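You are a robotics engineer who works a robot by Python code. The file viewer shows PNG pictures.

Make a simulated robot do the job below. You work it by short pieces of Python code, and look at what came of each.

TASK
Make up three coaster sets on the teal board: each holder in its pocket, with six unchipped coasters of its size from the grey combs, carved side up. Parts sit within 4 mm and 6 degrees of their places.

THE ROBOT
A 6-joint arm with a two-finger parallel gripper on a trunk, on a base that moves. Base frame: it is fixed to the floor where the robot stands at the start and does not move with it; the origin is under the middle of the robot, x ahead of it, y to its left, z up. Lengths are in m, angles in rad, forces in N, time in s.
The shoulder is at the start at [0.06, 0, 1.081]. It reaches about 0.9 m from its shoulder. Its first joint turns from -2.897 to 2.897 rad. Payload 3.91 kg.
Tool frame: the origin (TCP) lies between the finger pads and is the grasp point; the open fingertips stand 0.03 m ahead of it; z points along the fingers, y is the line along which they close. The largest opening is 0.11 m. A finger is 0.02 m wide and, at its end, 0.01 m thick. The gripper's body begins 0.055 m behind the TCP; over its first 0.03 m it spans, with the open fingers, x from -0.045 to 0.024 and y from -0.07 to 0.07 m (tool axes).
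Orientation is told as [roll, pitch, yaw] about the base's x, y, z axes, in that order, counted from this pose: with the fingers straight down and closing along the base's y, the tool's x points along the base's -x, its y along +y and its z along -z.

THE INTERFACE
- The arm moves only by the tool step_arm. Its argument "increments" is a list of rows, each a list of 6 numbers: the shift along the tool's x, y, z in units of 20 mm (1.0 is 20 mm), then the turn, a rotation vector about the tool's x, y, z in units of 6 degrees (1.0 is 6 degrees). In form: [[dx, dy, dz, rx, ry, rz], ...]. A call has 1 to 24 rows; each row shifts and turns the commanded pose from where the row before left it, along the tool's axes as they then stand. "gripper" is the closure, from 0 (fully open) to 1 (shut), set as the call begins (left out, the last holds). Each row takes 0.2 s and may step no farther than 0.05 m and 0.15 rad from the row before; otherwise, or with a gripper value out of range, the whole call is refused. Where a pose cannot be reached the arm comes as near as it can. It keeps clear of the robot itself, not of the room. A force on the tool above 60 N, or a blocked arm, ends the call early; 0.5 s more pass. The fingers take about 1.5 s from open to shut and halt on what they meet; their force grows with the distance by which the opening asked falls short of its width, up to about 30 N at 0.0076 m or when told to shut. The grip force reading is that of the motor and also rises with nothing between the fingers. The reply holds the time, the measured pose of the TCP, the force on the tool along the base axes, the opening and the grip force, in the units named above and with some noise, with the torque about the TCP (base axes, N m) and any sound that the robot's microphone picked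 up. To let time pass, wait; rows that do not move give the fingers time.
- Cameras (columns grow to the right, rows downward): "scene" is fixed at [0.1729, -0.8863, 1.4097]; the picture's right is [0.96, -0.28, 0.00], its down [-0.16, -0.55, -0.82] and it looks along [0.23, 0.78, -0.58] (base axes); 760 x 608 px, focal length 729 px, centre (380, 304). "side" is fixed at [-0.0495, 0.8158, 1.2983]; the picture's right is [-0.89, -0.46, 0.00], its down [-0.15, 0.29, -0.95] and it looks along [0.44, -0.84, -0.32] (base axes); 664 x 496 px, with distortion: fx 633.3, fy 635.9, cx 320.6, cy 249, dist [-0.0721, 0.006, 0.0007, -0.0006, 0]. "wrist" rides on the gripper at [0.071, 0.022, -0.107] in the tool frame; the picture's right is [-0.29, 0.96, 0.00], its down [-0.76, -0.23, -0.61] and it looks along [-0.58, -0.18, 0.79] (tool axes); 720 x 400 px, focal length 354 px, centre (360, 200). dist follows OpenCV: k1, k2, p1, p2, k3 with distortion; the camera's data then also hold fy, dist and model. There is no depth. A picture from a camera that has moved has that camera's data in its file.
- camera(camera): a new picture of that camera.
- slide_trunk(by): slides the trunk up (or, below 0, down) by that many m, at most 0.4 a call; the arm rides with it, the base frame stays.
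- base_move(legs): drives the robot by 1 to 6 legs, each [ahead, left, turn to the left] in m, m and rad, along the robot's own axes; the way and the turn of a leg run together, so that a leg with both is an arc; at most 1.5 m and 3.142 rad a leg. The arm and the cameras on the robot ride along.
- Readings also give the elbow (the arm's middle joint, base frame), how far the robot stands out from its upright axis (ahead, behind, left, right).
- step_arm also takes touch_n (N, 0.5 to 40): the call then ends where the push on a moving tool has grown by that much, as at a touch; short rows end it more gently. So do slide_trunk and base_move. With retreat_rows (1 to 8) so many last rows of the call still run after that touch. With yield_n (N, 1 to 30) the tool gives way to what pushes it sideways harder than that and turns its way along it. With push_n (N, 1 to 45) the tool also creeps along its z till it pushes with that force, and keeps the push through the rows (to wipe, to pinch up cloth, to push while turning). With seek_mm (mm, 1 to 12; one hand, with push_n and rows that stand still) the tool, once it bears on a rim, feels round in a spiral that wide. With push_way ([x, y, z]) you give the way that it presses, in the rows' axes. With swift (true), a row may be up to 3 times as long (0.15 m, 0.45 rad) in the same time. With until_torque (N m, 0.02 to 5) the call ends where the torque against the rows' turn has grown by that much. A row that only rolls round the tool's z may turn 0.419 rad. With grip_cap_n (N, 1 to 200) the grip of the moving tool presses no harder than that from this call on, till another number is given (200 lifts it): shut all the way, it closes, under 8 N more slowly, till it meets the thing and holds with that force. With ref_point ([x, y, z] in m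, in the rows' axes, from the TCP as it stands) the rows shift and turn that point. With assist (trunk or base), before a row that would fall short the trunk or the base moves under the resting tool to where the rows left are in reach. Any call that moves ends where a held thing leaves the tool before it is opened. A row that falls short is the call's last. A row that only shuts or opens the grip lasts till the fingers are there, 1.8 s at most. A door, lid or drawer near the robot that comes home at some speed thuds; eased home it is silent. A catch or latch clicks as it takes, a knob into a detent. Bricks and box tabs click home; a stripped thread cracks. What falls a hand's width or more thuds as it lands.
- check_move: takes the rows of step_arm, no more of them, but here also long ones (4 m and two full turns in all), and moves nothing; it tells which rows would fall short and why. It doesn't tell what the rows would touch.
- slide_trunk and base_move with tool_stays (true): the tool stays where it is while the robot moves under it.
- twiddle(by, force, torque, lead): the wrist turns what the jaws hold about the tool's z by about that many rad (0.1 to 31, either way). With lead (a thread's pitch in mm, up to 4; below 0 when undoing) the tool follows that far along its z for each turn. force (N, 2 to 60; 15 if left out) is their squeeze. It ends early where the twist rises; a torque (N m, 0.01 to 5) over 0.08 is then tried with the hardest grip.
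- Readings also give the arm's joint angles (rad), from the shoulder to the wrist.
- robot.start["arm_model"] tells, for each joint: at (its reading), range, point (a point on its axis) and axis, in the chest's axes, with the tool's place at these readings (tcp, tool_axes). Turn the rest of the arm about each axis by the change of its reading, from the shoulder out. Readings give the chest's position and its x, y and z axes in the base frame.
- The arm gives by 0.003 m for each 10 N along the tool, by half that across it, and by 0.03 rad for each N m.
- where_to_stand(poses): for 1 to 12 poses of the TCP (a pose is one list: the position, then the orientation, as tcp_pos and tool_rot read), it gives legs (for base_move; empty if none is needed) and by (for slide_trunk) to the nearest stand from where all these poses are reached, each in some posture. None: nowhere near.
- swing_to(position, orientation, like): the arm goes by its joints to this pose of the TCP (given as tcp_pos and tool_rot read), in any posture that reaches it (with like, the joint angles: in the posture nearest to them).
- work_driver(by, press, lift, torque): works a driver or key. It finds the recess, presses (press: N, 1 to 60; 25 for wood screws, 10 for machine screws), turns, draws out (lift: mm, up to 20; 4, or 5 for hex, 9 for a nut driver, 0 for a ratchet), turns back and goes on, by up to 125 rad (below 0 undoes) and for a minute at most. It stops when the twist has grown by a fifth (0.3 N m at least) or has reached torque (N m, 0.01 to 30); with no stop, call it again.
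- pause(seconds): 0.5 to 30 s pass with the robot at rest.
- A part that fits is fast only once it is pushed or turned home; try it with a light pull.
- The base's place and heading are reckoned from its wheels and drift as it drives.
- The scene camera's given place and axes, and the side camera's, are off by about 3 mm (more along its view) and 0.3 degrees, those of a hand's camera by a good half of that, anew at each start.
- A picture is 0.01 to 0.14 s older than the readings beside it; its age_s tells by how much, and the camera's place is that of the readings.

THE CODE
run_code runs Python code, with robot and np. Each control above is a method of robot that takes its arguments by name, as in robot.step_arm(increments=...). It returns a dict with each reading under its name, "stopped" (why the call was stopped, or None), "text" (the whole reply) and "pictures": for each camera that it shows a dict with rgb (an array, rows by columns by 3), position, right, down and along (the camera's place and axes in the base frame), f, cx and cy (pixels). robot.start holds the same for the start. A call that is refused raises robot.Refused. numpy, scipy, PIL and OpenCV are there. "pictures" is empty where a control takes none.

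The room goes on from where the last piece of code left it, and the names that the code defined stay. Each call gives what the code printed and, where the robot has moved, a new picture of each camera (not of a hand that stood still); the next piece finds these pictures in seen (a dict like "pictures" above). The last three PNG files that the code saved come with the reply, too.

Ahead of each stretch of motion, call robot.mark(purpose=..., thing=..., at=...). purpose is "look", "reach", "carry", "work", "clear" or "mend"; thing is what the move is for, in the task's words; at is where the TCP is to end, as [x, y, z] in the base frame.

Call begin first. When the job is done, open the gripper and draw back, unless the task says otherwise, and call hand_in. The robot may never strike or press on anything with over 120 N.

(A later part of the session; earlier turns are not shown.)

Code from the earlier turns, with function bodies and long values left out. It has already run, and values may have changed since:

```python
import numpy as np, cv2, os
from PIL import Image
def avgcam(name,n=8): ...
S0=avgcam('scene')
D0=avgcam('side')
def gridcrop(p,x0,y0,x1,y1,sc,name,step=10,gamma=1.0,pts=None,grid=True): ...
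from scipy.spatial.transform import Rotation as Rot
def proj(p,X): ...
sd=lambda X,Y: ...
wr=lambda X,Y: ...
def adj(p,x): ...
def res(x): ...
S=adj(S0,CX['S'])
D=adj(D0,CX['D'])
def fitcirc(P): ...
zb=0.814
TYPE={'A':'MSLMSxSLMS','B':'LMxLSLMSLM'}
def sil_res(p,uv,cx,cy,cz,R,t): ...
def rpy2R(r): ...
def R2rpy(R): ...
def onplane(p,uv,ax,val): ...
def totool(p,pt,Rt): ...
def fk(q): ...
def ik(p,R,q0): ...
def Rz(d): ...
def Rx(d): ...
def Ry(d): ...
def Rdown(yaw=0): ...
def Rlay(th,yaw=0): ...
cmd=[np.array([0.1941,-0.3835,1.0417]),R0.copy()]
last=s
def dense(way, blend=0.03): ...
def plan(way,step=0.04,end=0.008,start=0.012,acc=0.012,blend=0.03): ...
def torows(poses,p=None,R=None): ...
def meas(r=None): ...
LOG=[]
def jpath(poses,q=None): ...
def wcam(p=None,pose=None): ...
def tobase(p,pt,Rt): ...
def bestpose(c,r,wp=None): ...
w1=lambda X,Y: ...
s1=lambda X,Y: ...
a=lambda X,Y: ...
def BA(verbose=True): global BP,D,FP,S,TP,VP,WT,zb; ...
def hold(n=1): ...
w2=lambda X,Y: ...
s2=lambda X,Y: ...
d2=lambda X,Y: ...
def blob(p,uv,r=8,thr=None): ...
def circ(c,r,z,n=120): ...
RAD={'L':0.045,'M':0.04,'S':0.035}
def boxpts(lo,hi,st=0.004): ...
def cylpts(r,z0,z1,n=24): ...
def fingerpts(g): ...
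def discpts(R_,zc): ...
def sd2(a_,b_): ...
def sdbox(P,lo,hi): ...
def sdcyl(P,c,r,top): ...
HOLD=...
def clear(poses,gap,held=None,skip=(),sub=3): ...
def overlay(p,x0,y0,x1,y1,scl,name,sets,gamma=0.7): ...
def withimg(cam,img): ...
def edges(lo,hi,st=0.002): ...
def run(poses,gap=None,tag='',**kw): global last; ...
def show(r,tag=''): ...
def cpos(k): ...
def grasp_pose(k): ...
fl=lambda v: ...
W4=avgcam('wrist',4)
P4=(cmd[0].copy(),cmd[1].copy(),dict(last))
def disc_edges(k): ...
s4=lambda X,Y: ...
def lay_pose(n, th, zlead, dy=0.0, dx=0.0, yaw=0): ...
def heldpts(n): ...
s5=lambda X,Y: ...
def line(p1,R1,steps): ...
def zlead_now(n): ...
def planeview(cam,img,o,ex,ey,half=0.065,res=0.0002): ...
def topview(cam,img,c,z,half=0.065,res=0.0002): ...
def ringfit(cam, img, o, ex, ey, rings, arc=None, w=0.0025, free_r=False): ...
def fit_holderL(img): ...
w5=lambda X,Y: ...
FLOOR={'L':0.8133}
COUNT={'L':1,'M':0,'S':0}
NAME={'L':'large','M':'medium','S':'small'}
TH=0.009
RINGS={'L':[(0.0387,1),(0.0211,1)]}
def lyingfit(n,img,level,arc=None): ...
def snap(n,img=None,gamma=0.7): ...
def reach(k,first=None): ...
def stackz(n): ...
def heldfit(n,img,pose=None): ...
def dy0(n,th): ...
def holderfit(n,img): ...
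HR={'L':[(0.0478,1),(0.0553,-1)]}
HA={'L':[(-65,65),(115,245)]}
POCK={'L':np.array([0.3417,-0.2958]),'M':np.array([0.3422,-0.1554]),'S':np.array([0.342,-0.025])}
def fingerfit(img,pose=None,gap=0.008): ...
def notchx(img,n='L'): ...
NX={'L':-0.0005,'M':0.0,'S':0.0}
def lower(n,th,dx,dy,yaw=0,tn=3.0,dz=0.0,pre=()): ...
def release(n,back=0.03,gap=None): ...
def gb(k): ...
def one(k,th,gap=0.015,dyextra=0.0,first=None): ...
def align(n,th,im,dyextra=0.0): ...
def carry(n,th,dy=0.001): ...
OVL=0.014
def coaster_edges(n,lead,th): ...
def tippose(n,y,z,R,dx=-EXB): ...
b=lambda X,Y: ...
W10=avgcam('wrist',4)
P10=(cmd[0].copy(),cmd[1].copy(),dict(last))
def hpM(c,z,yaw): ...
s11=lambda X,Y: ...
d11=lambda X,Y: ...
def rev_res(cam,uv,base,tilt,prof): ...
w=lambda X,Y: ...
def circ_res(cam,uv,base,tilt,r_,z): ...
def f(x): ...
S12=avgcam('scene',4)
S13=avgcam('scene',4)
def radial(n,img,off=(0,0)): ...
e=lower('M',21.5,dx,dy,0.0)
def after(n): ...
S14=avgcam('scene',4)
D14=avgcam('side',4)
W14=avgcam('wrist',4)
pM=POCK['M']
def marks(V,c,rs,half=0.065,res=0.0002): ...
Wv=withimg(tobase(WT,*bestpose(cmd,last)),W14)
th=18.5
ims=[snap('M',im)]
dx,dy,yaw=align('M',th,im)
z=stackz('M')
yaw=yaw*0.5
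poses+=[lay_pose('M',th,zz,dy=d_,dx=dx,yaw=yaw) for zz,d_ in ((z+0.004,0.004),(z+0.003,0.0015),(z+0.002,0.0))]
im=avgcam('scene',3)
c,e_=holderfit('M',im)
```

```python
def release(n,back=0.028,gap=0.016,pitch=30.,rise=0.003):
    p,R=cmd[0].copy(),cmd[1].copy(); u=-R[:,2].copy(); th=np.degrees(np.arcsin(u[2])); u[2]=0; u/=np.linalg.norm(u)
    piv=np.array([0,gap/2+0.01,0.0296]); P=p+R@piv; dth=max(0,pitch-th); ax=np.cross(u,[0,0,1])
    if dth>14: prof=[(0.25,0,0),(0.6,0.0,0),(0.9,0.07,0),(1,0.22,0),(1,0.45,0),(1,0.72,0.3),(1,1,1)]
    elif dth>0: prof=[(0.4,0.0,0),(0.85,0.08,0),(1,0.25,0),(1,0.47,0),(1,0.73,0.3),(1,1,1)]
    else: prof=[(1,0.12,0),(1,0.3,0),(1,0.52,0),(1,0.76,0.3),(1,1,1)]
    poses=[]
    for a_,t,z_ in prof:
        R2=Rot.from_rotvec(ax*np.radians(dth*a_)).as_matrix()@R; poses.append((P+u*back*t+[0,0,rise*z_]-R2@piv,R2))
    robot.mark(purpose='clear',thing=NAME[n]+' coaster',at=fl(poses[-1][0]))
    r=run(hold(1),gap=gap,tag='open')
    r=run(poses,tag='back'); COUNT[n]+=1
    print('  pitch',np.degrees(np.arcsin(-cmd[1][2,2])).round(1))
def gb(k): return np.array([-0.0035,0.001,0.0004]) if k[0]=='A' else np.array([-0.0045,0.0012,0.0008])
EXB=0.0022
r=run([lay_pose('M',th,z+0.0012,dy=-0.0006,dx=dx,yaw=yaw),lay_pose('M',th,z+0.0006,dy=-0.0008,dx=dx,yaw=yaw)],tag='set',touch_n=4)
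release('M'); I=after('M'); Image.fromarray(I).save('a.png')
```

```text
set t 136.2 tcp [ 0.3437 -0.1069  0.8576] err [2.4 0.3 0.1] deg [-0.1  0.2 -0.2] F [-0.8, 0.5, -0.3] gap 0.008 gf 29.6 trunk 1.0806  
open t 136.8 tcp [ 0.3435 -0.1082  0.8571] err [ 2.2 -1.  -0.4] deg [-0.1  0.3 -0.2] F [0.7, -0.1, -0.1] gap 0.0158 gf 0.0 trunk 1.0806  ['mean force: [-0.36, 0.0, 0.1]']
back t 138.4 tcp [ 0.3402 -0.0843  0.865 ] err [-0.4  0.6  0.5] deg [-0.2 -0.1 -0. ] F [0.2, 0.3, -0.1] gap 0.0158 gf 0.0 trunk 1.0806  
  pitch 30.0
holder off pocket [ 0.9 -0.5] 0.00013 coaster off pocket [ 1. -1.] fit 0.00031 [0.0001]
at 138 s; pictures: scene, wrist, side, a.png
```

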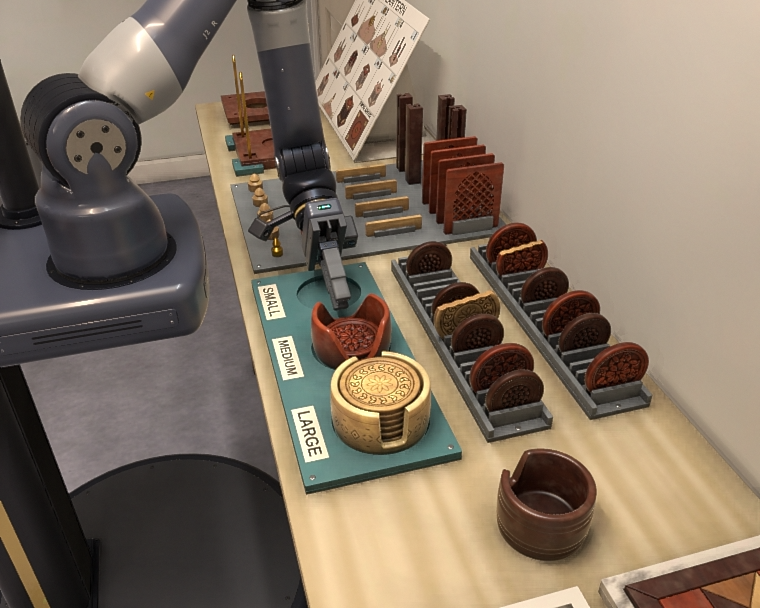

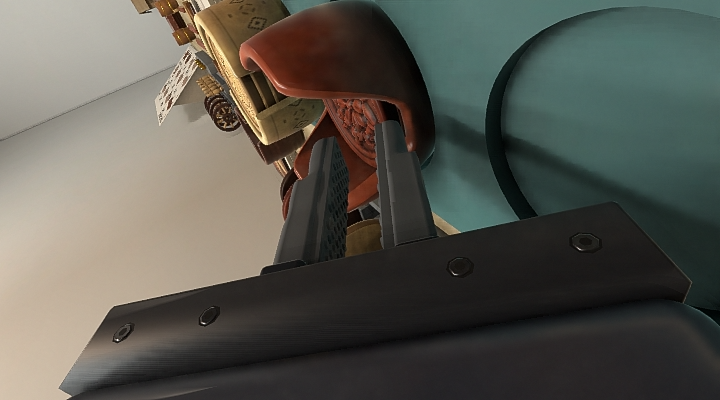

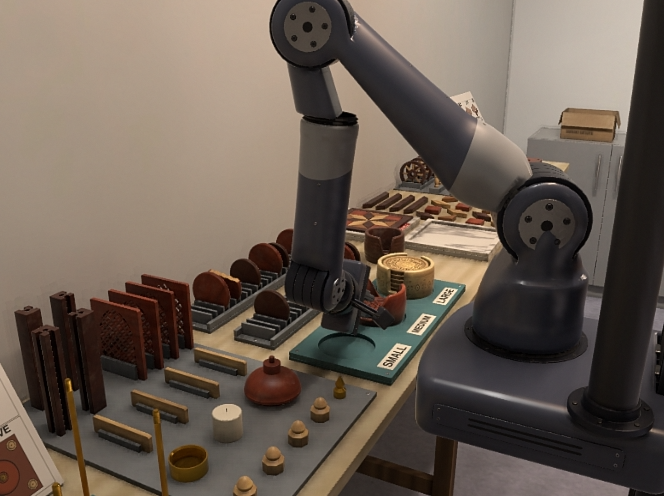

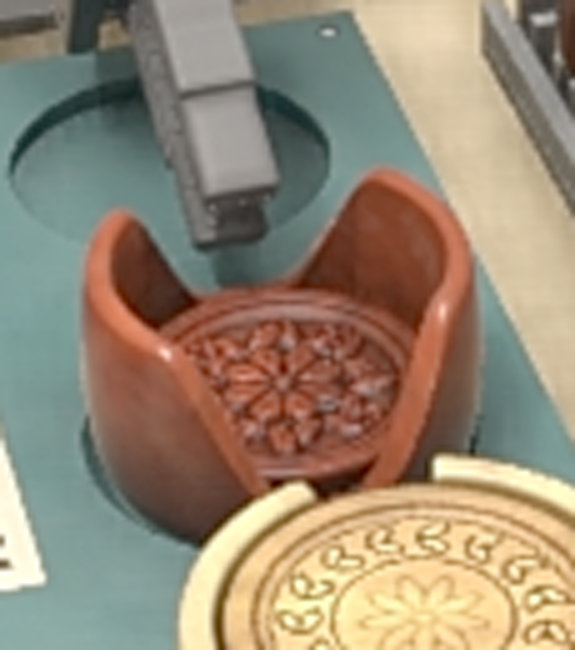

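```python
HOLD['M']['c']=POCK['M']+[0.0005,-0.0003]
def one(k,th,dy,gap=0.016,first=None,yawf=1.0,**kw):
    n=TYPE[k[0]][k[1]]; ims=[]
    reach(k,first); carry(n,th,dy=dy)
    im=avgcam('scene',3); ims.append(snap(n,im)); dx,_,yaw=align(n,th,im)
    e=lower(n,th,dx,dy,yaw*yawf); ims.append(snap(n)); ok=abs(e)<0.003
    if ok: release(n,gap=gap,**kw); ims.append(after(n))
    return ok,np.hstack(ims)
ok,I1=one(('B',1),16,0.0013,yawf=0.3); Image.fromarray(I1).save('a.png')
if ok:
    ok,I2=one(('B',6),14.5,0.0012,yawf=0); Image.fromarray(I2).save('b.png')
```

```text
reach 15 [(10.7, ('B', 2)), (20.0, 'wall')] [(10.7, ('B', 2)), (20.0, 'wall')]
at B1 t 141.6 tcp [ 0.6187 -0.0372  0.9033] err [ 1.7 -1.8  0.1] deg [-0.1 -0.   0.2] F [0.4, 0.6, 0.2] gap 0.0179 gf 0.0 trunk 1.0806  
grip t 142.4 tcp [ 0.6186 -0.0376  0.9033] err [ 1.6 -2.3  0.1] deg [-0.1  0.1  0.2] F [-0.7, 0.4, -0.1] gap 0.008 gf 30.2 trunk 1.0806  ['mean force: [0.27, -0.01, -0.12]']
carry 17 0.03 [(9.0, 'M'), (16.8, ('B', 2)), (20.0, 'wall')]
over M t 146.1 tcp [ 0.342  -0.1059  0.9081] err [ 1.9 -1.9  0.4] deg [0.3 0.3 0.1] F [-0.6, -0.7, -0.2] gap 0.0078 gf 30.0 trunk 1.0806  
held [ 0.0012 -0.0004] 0.00092 finger 0.0024 0.0204
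  ox -0.0012 dx -0.0010 dy 0.0027 yaw 1.0
lower t 148.7 tcp [ 0.3425 -0.1062  0.8628] err [ 1.5 -2.2  0.8] deg [ 0.3  0.3 -0.3] F [0.1, 0.3, -0.4] gap 0.0078 gf 29.9 trunk 1.0806  
  ends 0.0 mm over the expected height
open t 149.2 tcp [ 0.3419 -0.106   0.8611] err [ 0.9 -2.  -0.9] deg [-0.1  0.2 -0.1] F [-0.2, -0.1, -0.5] gap 0.0161 gf 0.3 trunk 1.0806  ['mean force: [-0.04, 0.03, 0.0]']
back t 150.9 tcp [ 0.3428 -0.0839  0.8711] err [ 1.9 -1.   1.2] deg [-0.2  0.1 -0.1] F [-0.2, 0.9, -0.4] gap 0.016 gf 0.0 trunk 1.0806  
  pitch 30.0
holder off pocket [ 2.2 -1.1] 0.00014 coaster off pocket [2.3 1.4] fit 0.00033 [0.0005]
reach 15 [(15.2, ('B', 7)), (20.0, 'wall')] [(15.2, ('B', 7)), (20.0, 'wall')]
at B6 t 154.8 tcp [ 0.6202 -0.2226  0.9021] err [ 3.2 -2.5 -1.1] deg [-0.3  0.3  0.2] F [-0.2, -0.5, -0.7] gap 0.0178 gf 0.1 trunk 1.0807  
grip t 155.6 tcp [ 0.62   -0.2229  0.9018] err [ 3.  -2.8 -1.4] deg [0.1 0.2 0.3] F [0.4, -0.1, -0.3] gap 0.0077 gf 30.1 trunk 1.0807  ['mean force: [-0.23, -0.46, 0.35]']
carry 17 0.03 [(9.0, 'M'), (17.2, ('A', 6)), (17.3, ('A', 5))]
over M t 159.5 tcp [ 0.343  -0.1043  0.9069] err [ 2.9 -1.   1.6] deg [ 0.1  0.1 -0.2] F [0.4, -0.7, -0.7] gap 0.0077 gf 30.0 trunk 1.0809  
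held [-0.0001  0.0004] 0.00075 finger 0.0028 0.0208
  ox -0.0029 dx 0.0006 dy 0.0023 yaw 3.2
lower t 162.3 tcp [ 0.3442 -0.1042  0.8681] err [ 1.3 -0.9 -0.5] deg [ 0.1  0.1 -0.2] F [-0.1, -0.6, -1.6] gap 0.0077 gf 29.6 trunk 1.0809  
  ends 0.0 mm over the expected height
open t 162.8 tcp [ 0.3446 -0.1046  0.8677] err [ 1.7 -1.3 -0.9] deg [ 0.1  0.2 -0.2] F [0.4, 0.0, 0.0] gap 0.0157 gf 0.6 trunk 1.0809  ['mean force: [0.09, -0.29, -0.58]']
back t 164.6 tcp [ 0.3441 -0.0837  0.8768] err [ 1.2 -0.8 -0.4] deg [-0.1 -0.2 -0.2] F [0.9, 0.5, -0.6] gap 0.0156 gf 0.1 trunk 1.0809  
  pitch 30.0
holder off pocket [ 2.1 -1.1] 0.00017 coaster off pocket [ 3.2 -1.3] fit 0.00035 [0.0002]
at 165 s; pictures: scene, wrist, side, a.png, b.png
```

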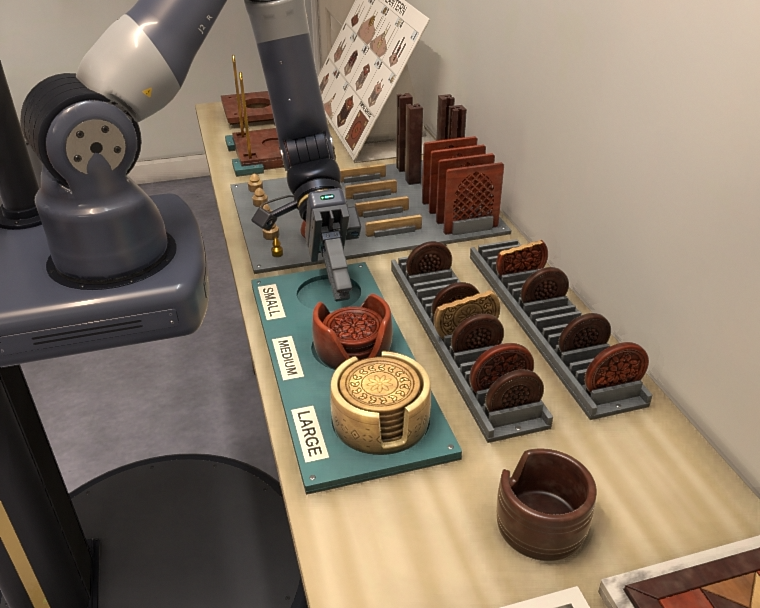

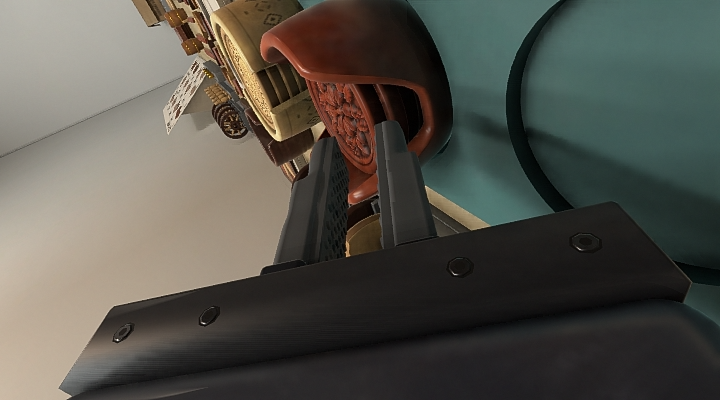

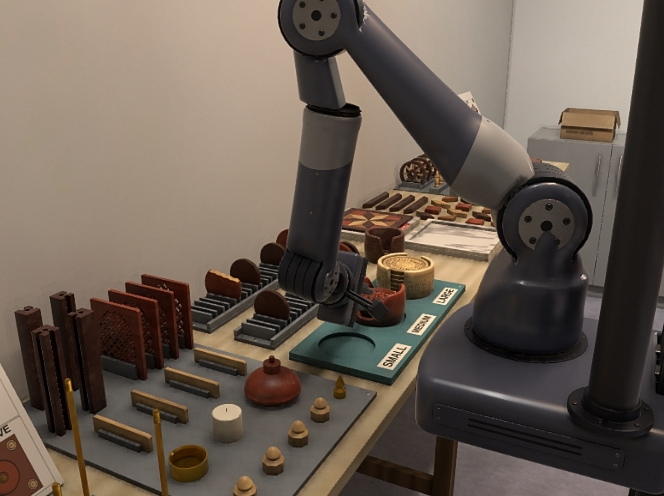

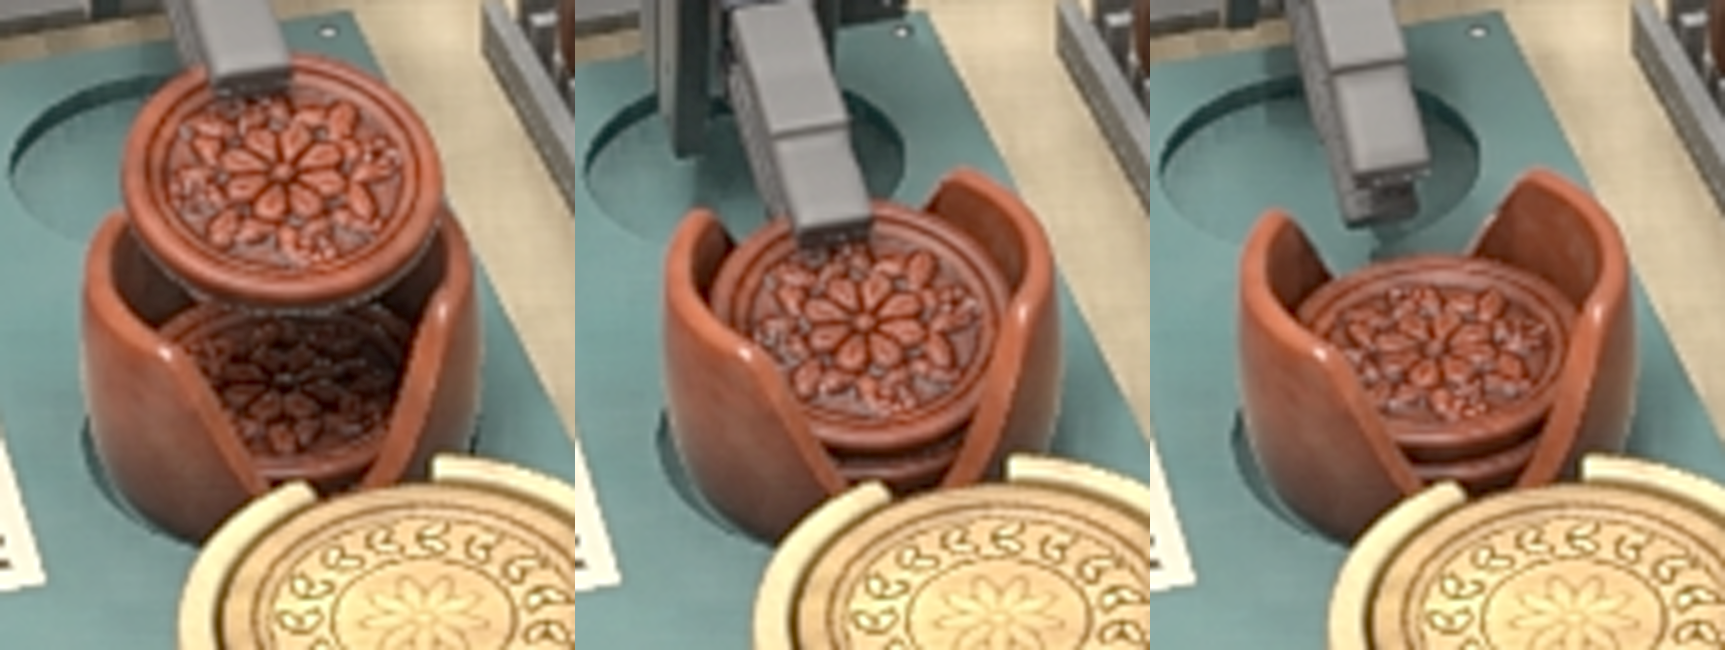

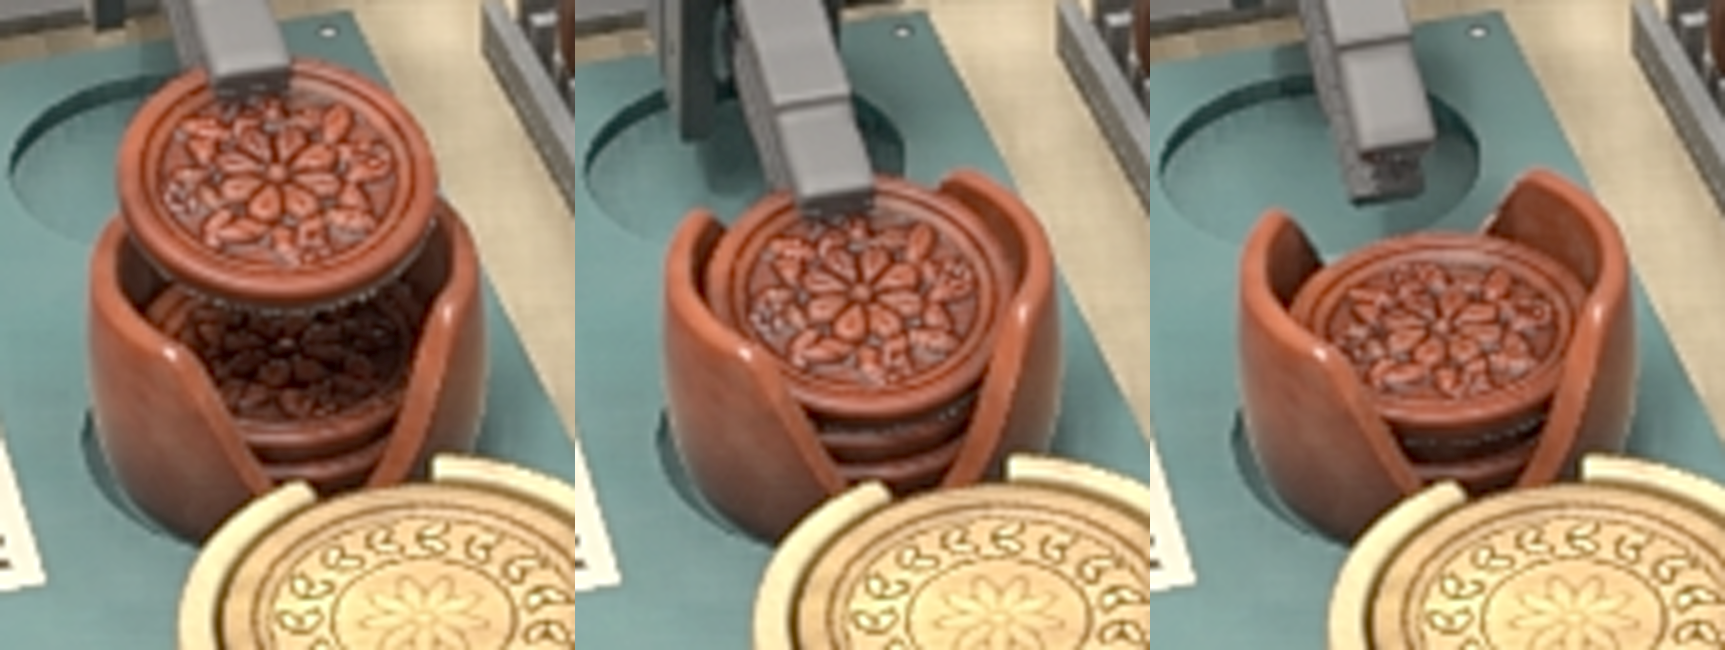

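```python
RES=0.0003; TPL={}
def gray(V): 
    g=V.astype(np.float32).sum(2); return g/ (cv2.GaussianBlur(g,(0,0),12)+1)
def maketpl(n,img,o,ex,ey):
    r_=RAD[n]-0.003; TPL[n]=gray(planeview(S,img,o,ex,ey,half=round((r_+0.003)/RES)*RES+1e-9,res=RES))
def match(n,img,o,ex,ey,rmax=None,valid=None):
    T=TPL[n]; m=T.shape[0]; pad=24; V=gray(planeview(S,img,o,ex,ey,half=(m/2+pad)*RES+1e-9,res=RES))
    yy,xx=np.mgrid[:m,:m]; X=(xx-(m-1)/2)*RES; Y=-(yy-(m-1)/2)*RES; rr=np.hypot(X,Y)
    base=(rr<(rmax or RAD[n]-0.003))&~((np.abs(X)<0.016)&(Y>RAD[n]-0.02)); M0=base.astype(np.float32); best=(-1,)
    for ang in np.arange(0,360,2.5):
        A=cv2.getRotationMatrix2D(((m-1)/2,(m-1)/2),ang,1); Tr=cv2.warpAffine(T,A,(m,m)); Mr=cv2.warpAffine(M0,A,(m,m),flags=cv2.INTER_NEAREST)*M0
        if valid is not None: Mr=Mr*valid(X,Y)
        C=cv2.matchTemplate(V,Tr,cv2.TM_CCOEFF_NORMED,mask=Mr.astype(np.float32)); _,mx,_,loc=cv2.minMaxLoc(np.nan_to_num(C))
        if mx>best[0]: best=(mx,ang,loc)
    return np.array([(best[2][0]-pad)*RES,-(best[2][1]-pad)*RES]),best[1],best[0]
pp,RR=[l for l in LOG if l[0]=='over M'][0][1:3]
o=pp+RR@[0,-0.0045,0.0296-OVL+0.04]
off=ringfit(S,S13,o,-RR[:,0],-RR[:,2],[(0.0342,1)],w=0.0028,free_r=True); print(off)
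maketpl('M',S13,o+off[0][0]*-RR[:,0]+off[0][1]*-RR[:,2],-RR[:,0],-RR[:,2])
im=avgcam('scene',4)
print('lying 4th',match('M',im,np.r_[POCK['M'],FLOOR['M']-0.0005+4*TH],[1,0,0],[0,1,0],rmax=0.028))
print('lying 1st',match('M',S14,np.r_[POCK['M'],FLOOR['M']-0.0005+1*TH],[1,0,0],[0,1,0],rmax=0.02))
print(holderfit('M',im)[0]-POCK['M'])
def heldfit(n,img,pose=None):
    pp,RR=pose or cmd; o=pp+RR@[0,-0.0045,0.0296-OVL+RAD[n]]
    off,ang,sc_=match(n,img,o,-RR[:,0],-RR[:,2]); return off,ang,sc_
Image.fromarray(np.hstack([marks(topview(S,im,POCK['M'],0.868),(0,0),[0.0425,0.049]),marks(topview(S,im,POCK['M'],FLOOR['M']-0.0005+4*TH),(0,0),[0.001,0.0325,0.04])])).save('a.png')
```

```text
(array([ 0.0003, -0.0019]), array([0.0006]), np.float64(0.00015706511395649513))
lying 4th (array([ 0.0021, -0.0042]), np.float64(72.5), 0.6189321279525757)
lying 1st (array([0.0006, 0.003 ]), np.float64(357.5), 0.6589431166648865)
[ 0.0021 -0.0011]
at 165 s; pictures: a.png
```

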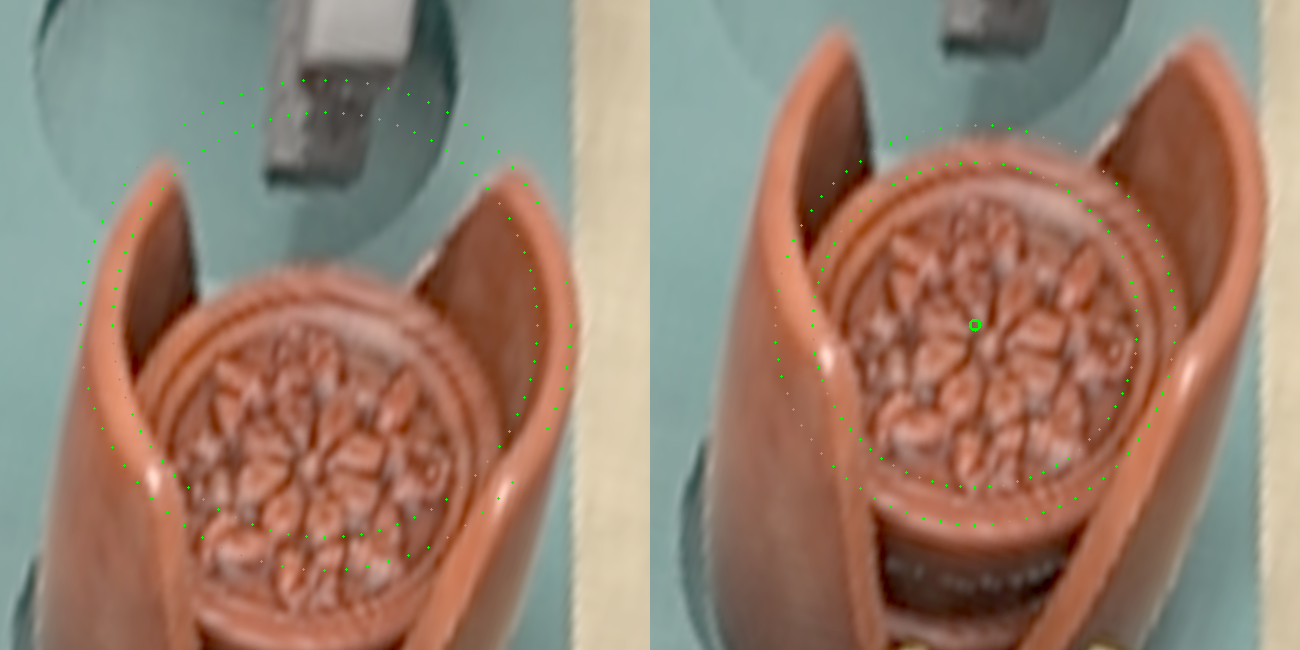

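```python
def align(n,th,im):
    hf=heldfit(n,im); ex,wd=fingerfit(im); print('held',hf,'finger',round(ex,4),round(wd,4))
    assert abs(wd-0.0203)<0.0015 and abs(hf[0][0]-ex)<0.0055 and hf[2]>0.5
    ox=hf[0][0]-ex; e=0.7*EXB+0.3*ex
    dx=float(-(ox+e)); yaw=float(np.degrees((dx+e-NX[n])/(RAD[n]+0.006))); yaw=float(np.sign(yaw)*max(0,abs(yaw)-0.5))
    print('  ox %.4f dx %.4f yaw %.1f'%(ox,dx,yaw)); return dx,None,yaw
def after(n):
    im=avgcam('scene',3); c,e_=holderfit(n,im); ly=match(n,im,np.r_[POCK[n],FLOOR[n]-0.0013+COUNT[n]*TH],[1,0,0],[0,1,0],rmax=min(RAD[n]-0.003,0.012+0.004*COUNT[n]))
    print('holder off pocket',((c-POCK[n])*1000).round(1),round(e_,5),'coaster off pocket',(ly[0]*1000).round(1),'score',round(ly[2],2))
    return snap(n,im)
def gb(k): return np.array([-0.0035,0.002,0.0004]) if k[0]=='A' else np.array([-0.0048,0.0028,0.0008])
EXB=0.0018; HOLD['M']['c']=POCK['M']+[0.0021,-0.0011]; th=14.5
reach(('B',9)); carry('M',th,dy=0.0035)
im=avgcam('scene',3); ims=[snap('M',im)]; dx,_,yaw=align('M',th,im)
z=stackz('M')
poses=[lay_pose('M',th,zz,dy=0.0035,dx=dx) for zz in (0.87,0.862,z+0.005)]
HOLD['M']['c']=POCK['M']+[0,0.0003]
poses+=[lay_pose('M',th,zz,dy=d_,dx=dx+x_) for zz,x_,d_ in ((z+0.003,0.0,0.0035),(z+0.002,-0.0012,0.0045),(z+0.002,-0.0021,0.005))]
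r=run(poses,tag='lower',touch_n=4)
im=avgcam('scene',3); ims.append(snap('M',im)); c,e_=holderfit('M',im); print('holder off pocket',(c-POCK['M'])*1000,e_,heldfit('M',im))
Image.fromarray(np.hstack(ims)).save('a.png')
```

```text
reach 16 [(11.5, ('A', 5)), (20.3, 'wall')] [(11.5, ('A', 5)), (20.3, 'wall')]
at B9 t 168.9 tcp [ 0.6181 -0.3294  0.9042] err [ 1.4 -0.1  1. ] deg [ 0.1  0.1 -0.2] F [-0.9, 0.0, -0.4] gap 0.0179 gf 0.1 trunk 1.0809  
grip t 169.4 tcp [ 0.6174 -0.3315  0.905 ] err [ 0.7 -2.2  1.8] deg [-0.1  0.2 -0.3] F [0.7, -2.7, -0.2] gap 0.0081 gf 29.5 trunk 1.0809  ['mean force: [-0.11, -0.93, 0.08]']
carry 17 0.03 [(9.0, 'M'), (12.1, ('A', 8)), (20.3, 'wall')]
over M t 173.7 tcp [ 0.342  -0.1037  0.9051] err [-0.1 -1.9 -0.2] deg [0.1 0.1 0.1] F [0.3, 0.0, -0.1] gap 0.008 gf 30.2 trunk 1.0799  
held (array([ 0.0012, -0.0012]), np.float64(52.5), 0.702185332775116) finger -0.0005 0.0206
  ox 0.0017 dx -0.0028 yaw -1.6
lower t 175.7 tcp [ 0.3396 -0.1014  0.8776] err [ 2.7 -2.5 -2. ] deg [0.1 0.1 0.2] F [-0.1, -0.7, -0.6] gap 0.008 gf 29.9 trunk 1.0798  
holder off pocket [0.653  0.2092] 0.0001978233926924162 (array([ 0.0036, -0.0033]), np.float64(52.5), 0.7270039916038513)
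at 176 s; pictures: scene, wrist, side, a.png
```

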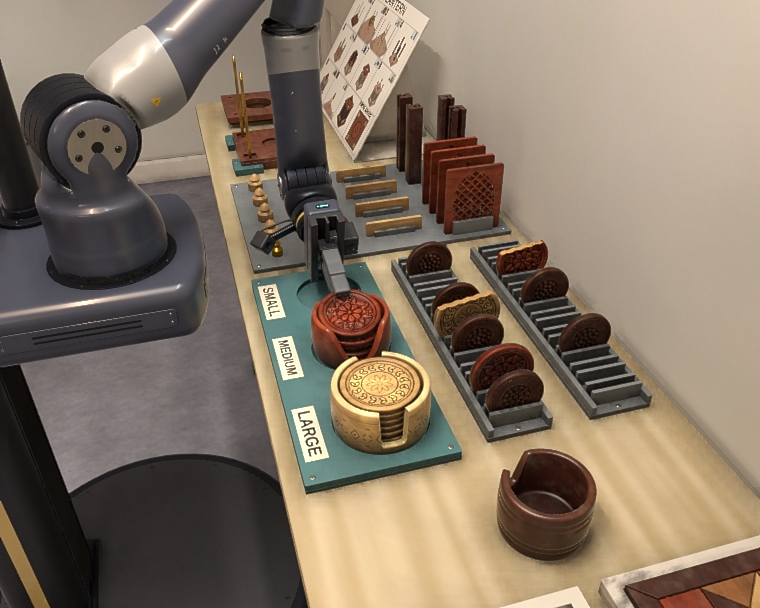

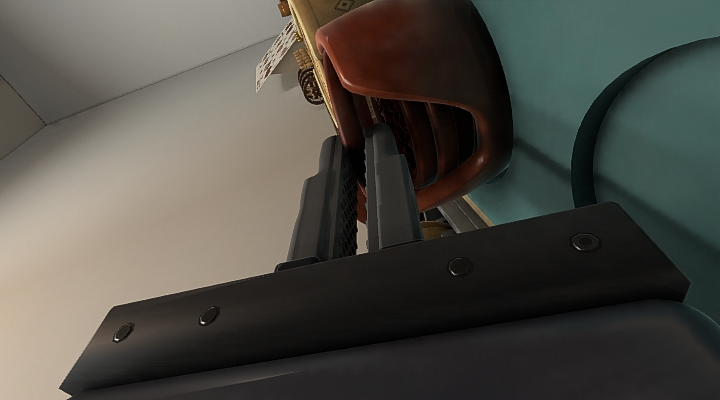

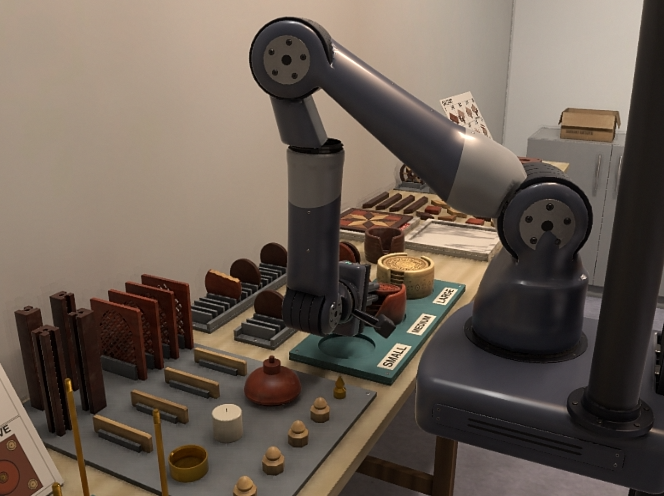

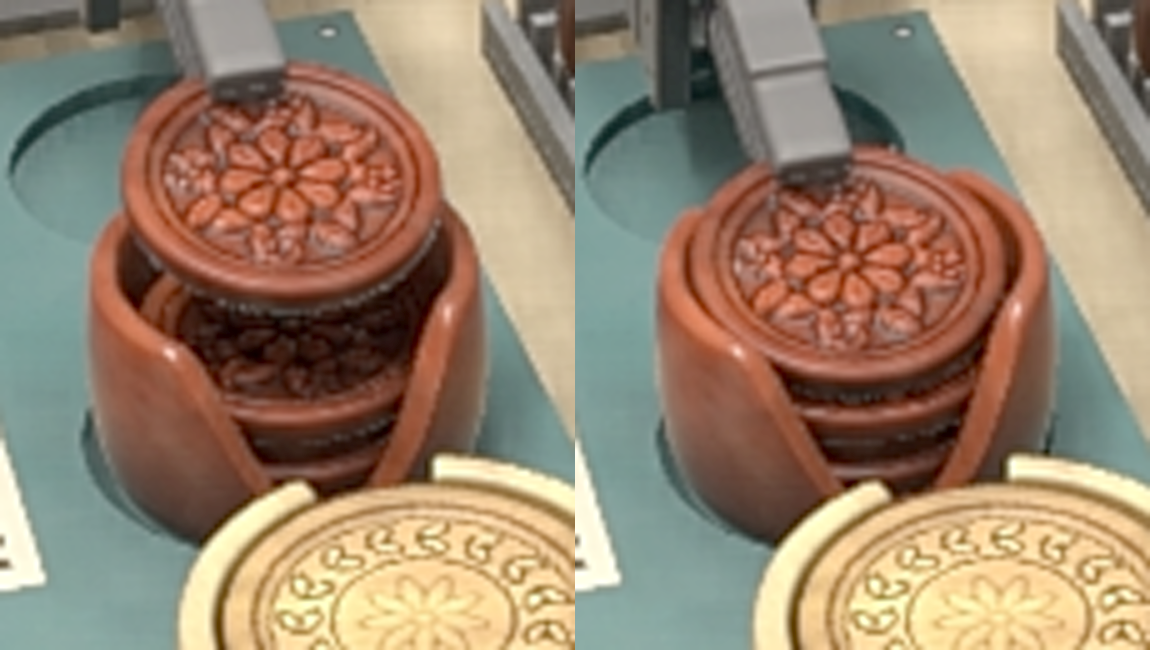

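```python
r=run([lay_pose('M',th,z+0.0015,dy=0.004,dx=dx-0.001),lay_pose('M',th,z+0.0008,dy=0.0032,dx=dx-0.0002)],tag='set',touch_n=4)
release('M'); I=after('M'); Image.fromarray(I).save('a.png')
E=np.array([np.array(l[3]['tcp_pos'])-l[1] for l in LOG[-24:]]); print(E.mean(0)*1000,E.std(0)*1000)
```

```text
set t 176.7 tcp [ 0.3401 -0.1014  0.8779] err [ 1.3 -0.7 -0.5] deg [0.1 0.1 0.1] F [1.0, -0.4, 0.0] gap 0.008 gf 29.9 trunk 1.0799  
open t 177.3 tcp [ 0.3404 -0.1023  0.8765] err [ 1.6 -1.6 -1.9] deg [-0.   0.2  0.1] F [-0.4, 0.6, -1.0] gap 0.0157 gf 0.3 trunk 1.0799  ['mean force: [0.05, -0.16, -0.51]']
back t 179.2 tcp [ 0.3404 -0.0818  0.8858] err [ 1.6 -1.5 -1.2] deg [-0.  -0.1  0.2] F [-0.2, 0.1, -0.1] gap 0.0157 gf 0.0 trunk 1.0799  
  pitch 30.0
holder off pocket [ 0.7 -0.3] 0.00015 coaster off pocket [ 0.9 -0.6] score 0.63
[ 1.7376 -1.3668 -0.2065] [0.9054 0.901  1.0156]
at 179 s; pictures: scene, wrist, side, a.png
```

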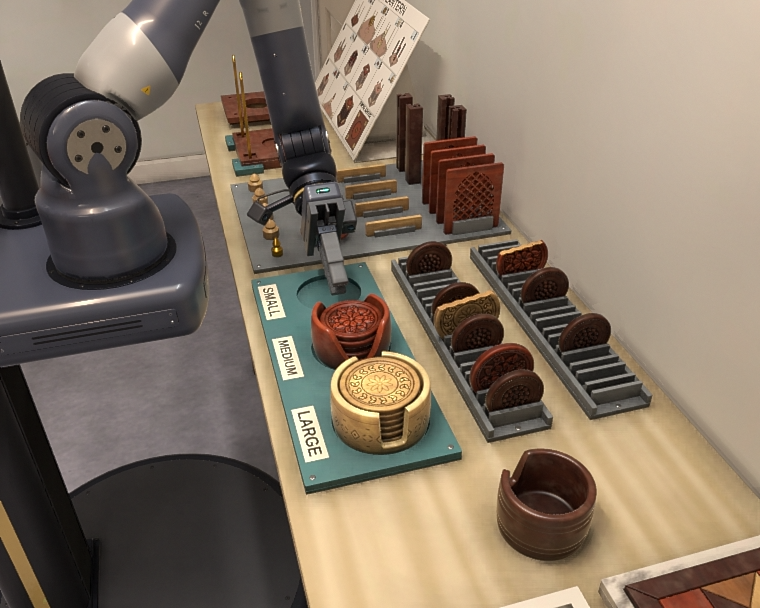

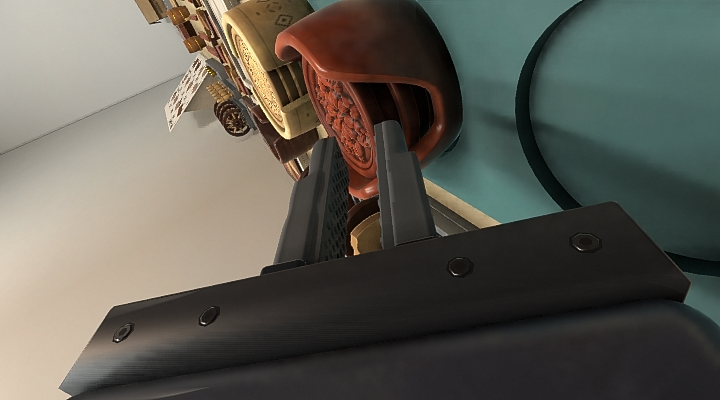

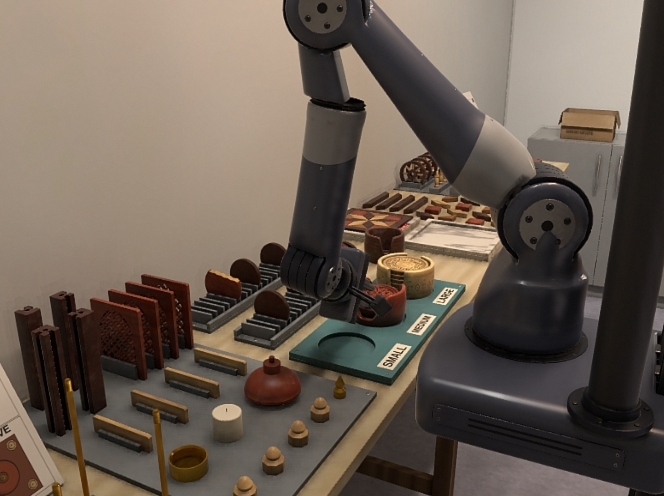

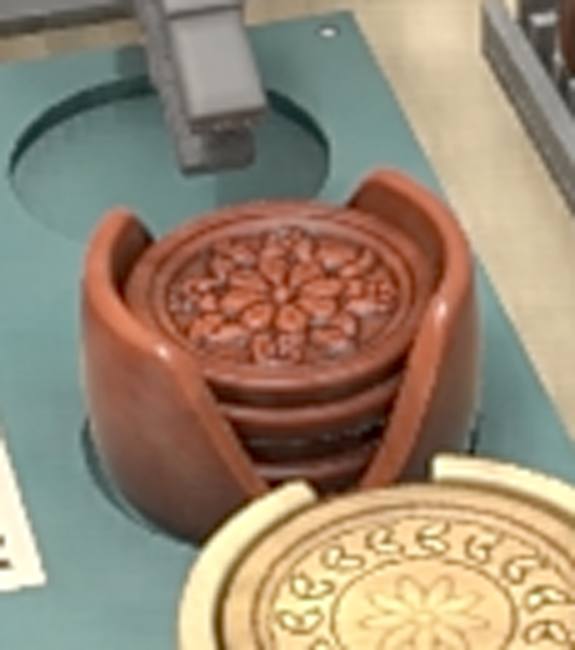

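```python
cmd[0]=cmd[0]+[0.0017,-0.0014,-0.0002]; EXB=0.0
def gb(k): return np.array([-0.0015,0.0,0.0004]) if k[0]=='A' else np.array([-0.0022,0.0005,0.0006])
HOLD['M']['c']=POCK['M']+[0.0005,-0.0003]
ok,I1=one(('A',8),14,0.0014,yawf=0); Image.fromarray(I1).save('a.png')
gridcrop(avgcam('wrist',3),230,0,500,220,4,'b.png',gamma=0.5)
```

```text
reach 14 [(13.9, ('A', 9)), (36.7, ('A', 5))] [(13.9, ('A', 9)), (35.1, 'M')]
at A8 t 182.9 tcp [ 0.4901 -0.2952  0.9023] err [ 0.3 -0.  -0.5] deg [-0.1 -0.1  0.3] F [-0.2, -0.1, 0.0] gap 0.0178 gf 0.1 trunk 1.0813  
grip t 183.5 tcp [ 0.4899 -0.2957  0.9026] err [ 0.1 -0.5 -0.2] deg [-0.2 -0.1  0.2] F [-0.2, -1.3, 0.0] gap 0.008 gf 29.4 trunk 1.0813  ['mean force: [-0.01, -0.69, -0.07]']
carry 17 0.03 [(9.0, 'M'), (18.9, ('A', 9)), (31.3, 'L')]
over M t 188.0 tcp [ 0.3403 -0.1037  0.9048] err [-2.  -0.8  0.3] deg [ 0.1  0.2 -0. ] F [-0.4, -0.3, 0.1] gap 0.008 gf 30.0 trunk 1.0806  
held (array([-0.0015,  0.0012]), np.float64(0.0), 0.8139464855194092) finger -0.0009 0.0206
  ox -0.0006 dx 0.0009 yaw 0.2
lower t 189.5 tcp [ 0.344  -0.1021  0.8853] err [ 0.8  0.8 -0.5] deg [0.  0.2 0.1] F [-1.0, 0.6, 0.0] gap 0.008 gf 30.1 trunk 1.0806  
  ends 0.0 mm over the expected height
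open t 190.1 tcp [ 0.3443 -0.1024  0.8849] err [ 1.1  0.5 -0.9] deg [0.  0.2 0.1] F [-0.7, 0.2, 0.7] gap 0.016 gf 0.2 trunk 1.0806  ['mean force: [0.0, 0.12, 0.03]']
back t 191.8 tcp [ 0.3441 -0.0809  0.8945] err [ 0.9  1.7 -0.1] deg [-0.1  0.2 -0.2] F [0.1, -0.4, 0.1] gap 0.016 gf 0.2 trunk 1.0806  
  pitch 30.0
holder off pocket [0.8 0.4] 0.00013 coaster off pocket [1.8 0.3] score 0.59
at 192 s; pictures: scene, wrist, side, a.png, b.png
```

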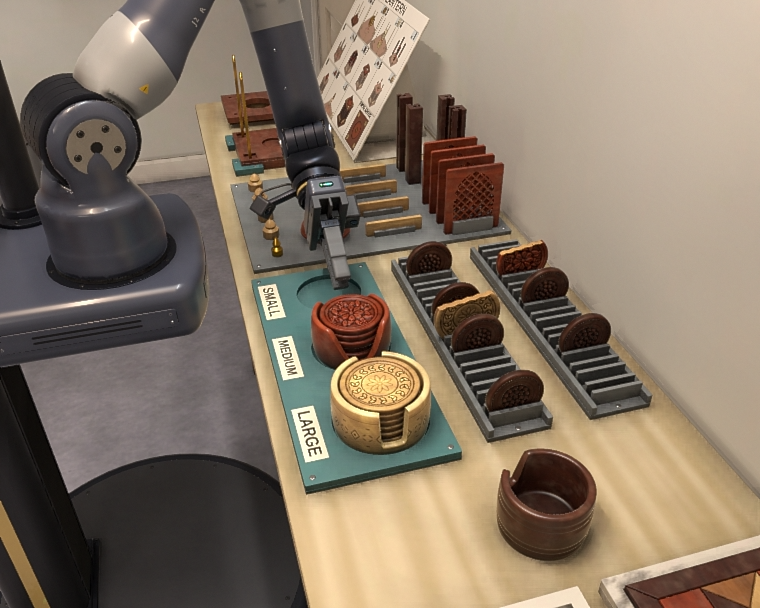

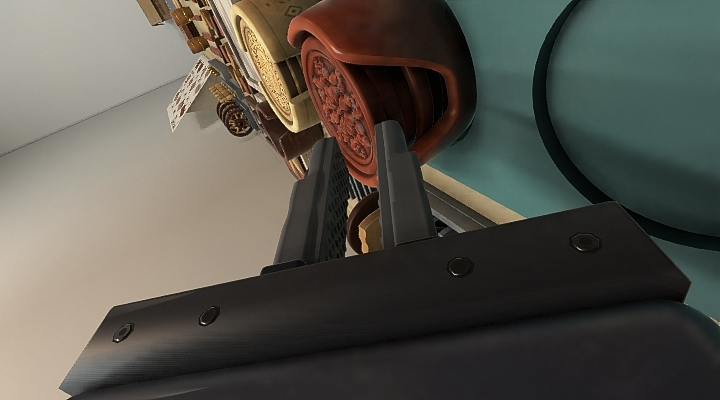

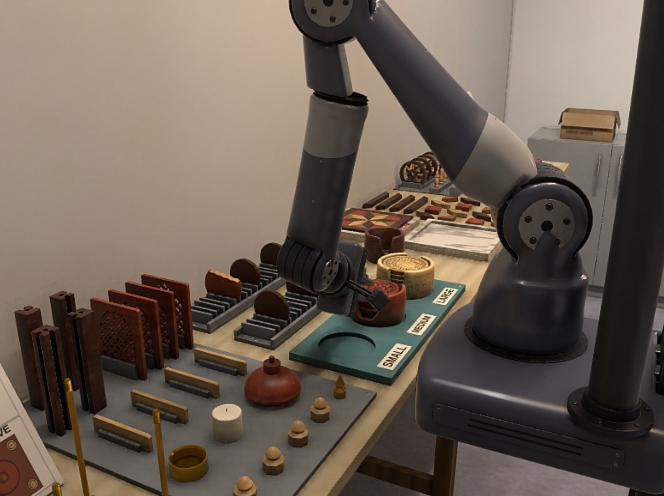

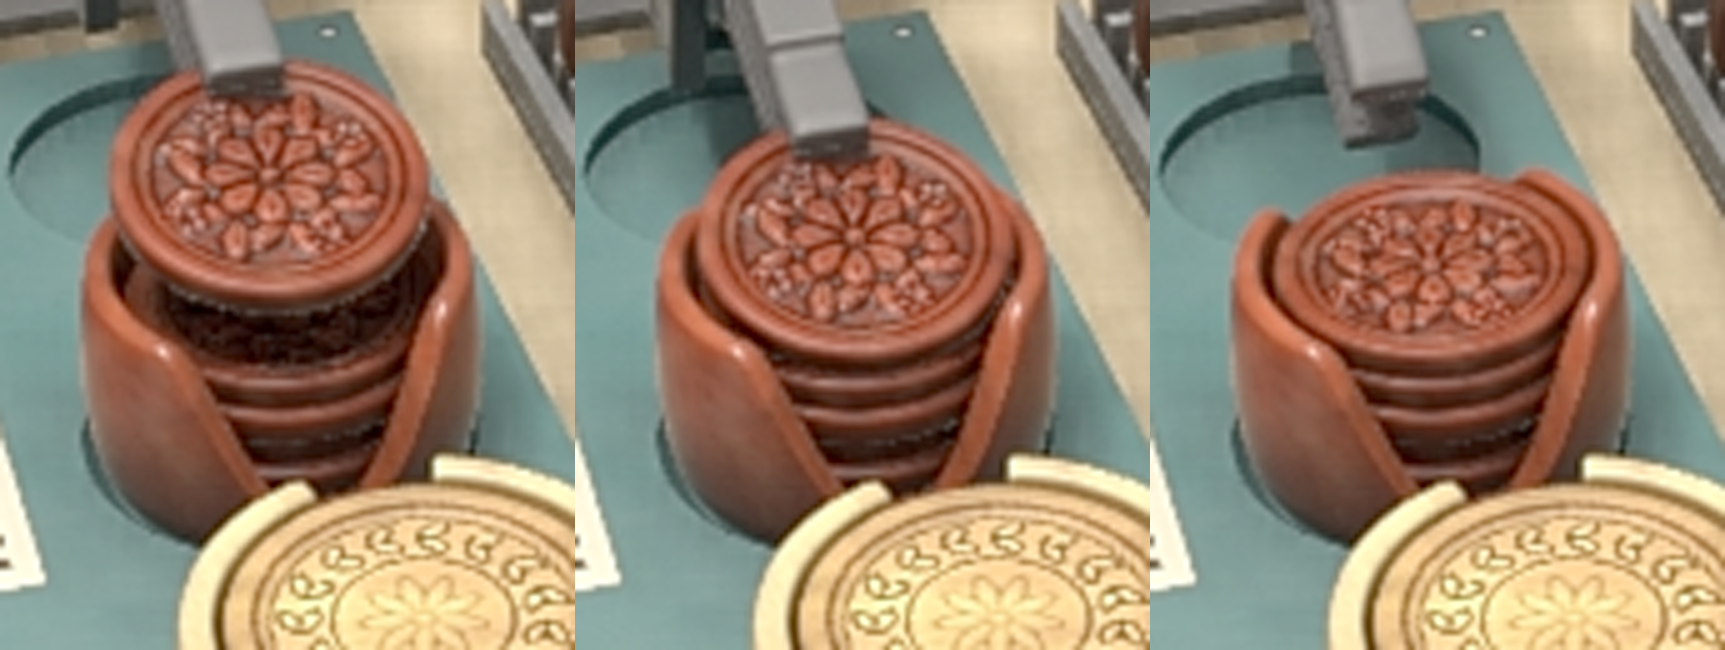

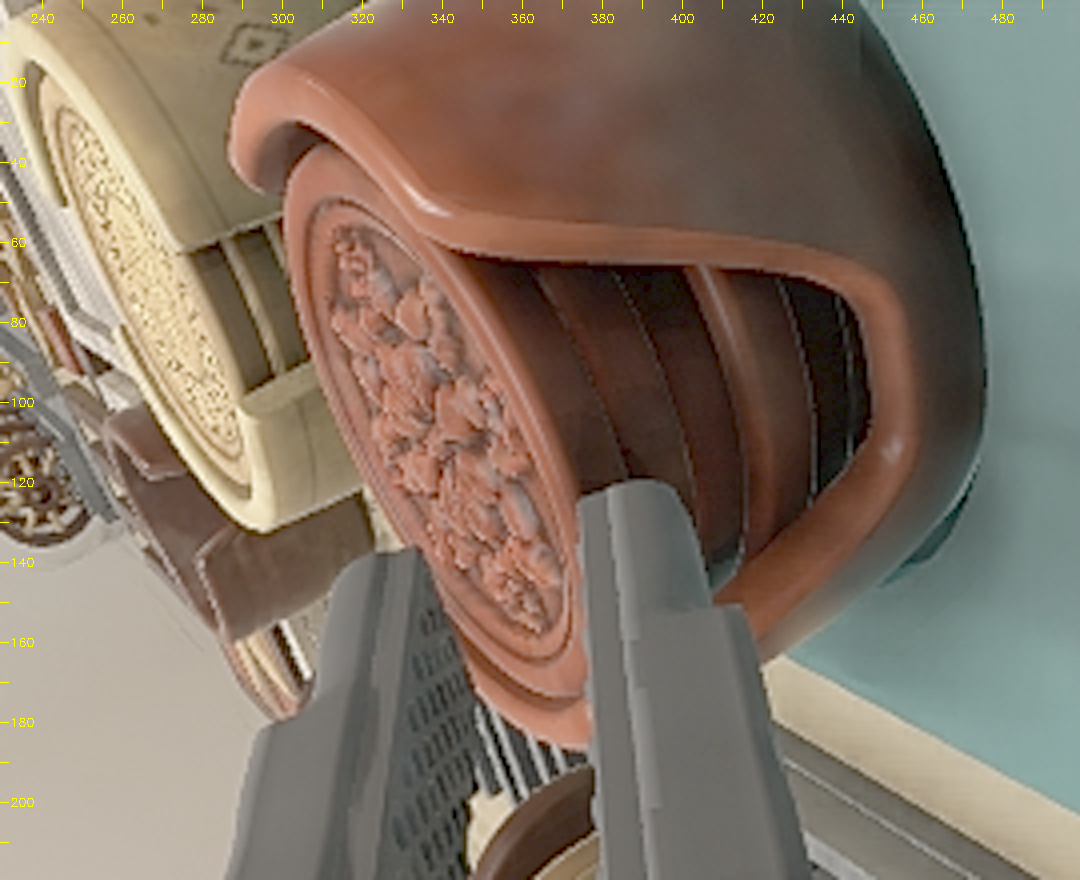

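```python
Wv10=withimg(tobase(WT,*meas(P10[2])),W10); Wv4=withimg(tobase(WT,*bestpose(P4[:2],P4[2])),W4)
for nm,cam,img,arc in (('W10',Wv10,W10,[(150,400)]),('S',S,S0,[(150,440)])):
    for z in (0.861,0.8625):
        print(nm,z,ringfit(cam,img,[0.4575,-0.476,z],[1,0,0],[0,1,0],[(0.0372,0),(0.0442,0)],arc=arc,w=0.003,free_r=True))
def unwrap(cam,img,c,r_,a0,a1,z0=0.8,z1=0.87,res=0.00012):
    th_=np.radians((a0+a1)/2)+np.arange(-np.radians(a1-a0)/2*r_,np.radians(a1-a0)/2*r_,res)/r_; zs=np.arange(z1,z0,-res)
    P=np.stack(np.broadcast_arrays(c[0]+r_*np.cos(th_)[None],c[1]+r_*np.sin(th_)[None],zs[:,None]),-1)
    uv=(proj(cam,P.reshape(-1,3))-0.5).astype(np.float32).reshape(len(zs),len(th_),2); V=cv2.remap(img['rgb'],uv[...,0],uv[...,1],cv2.INTER_CUBIC)
    V=np.ascontiguousarray((255*(V/255.)**0.55).astype(np.uint8))
    for a_ in range(a0,a1+1,10):
        X=int(np.radians(a_-a0)*r_/res); cv2.line(V,(X,0),(X,10),(255,255,0),1); cv2.putText(V,str(a_),(X-10,24),0,0.4,(255,255,0),1)
    for z in np.arange(z0,z1,0.01):
        Y=int((z1-z)/res); cv2.line(V,(0,Y),(12,Y),(255,255,0),1); cv2.putText(V,'%.2f'%z,(14,Y+4),0,0.4,(255,255,0),1)
    return V
cS=np.array([0.4575,-0.476])
Image.fromarray(np.hstack([unwrap(Wv4,W4,cS,0.0405,70,170),unwrap(D,D0,cS,0.0405,70,170)])).save('a.png')
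gridcrop(W10,0,0,280,190,5,'b.png',gamma=0.55)
```

```text
W10 0.861 (array([-0.0007,  0.002 ]), array([ 0.0014, -0.0001]), np.float64(0.0006660055326334526))
W10 0.8625 (array([ 0.0008, -0.0026]), array([0.0012, 0.0003]), np.float64(0.0006649779902564981))
S 0.861 (array([0.0019, 0.0026]), array([0.0007, 0.0003]), np.float64(0.0003079820380740935))
S 0.8625 (array([0.0011, 0.0014]), array([0.0006, 0.0002]), np.float64(0.00025366823897150044))
at 192 s; pictures: a.png, b.png
```

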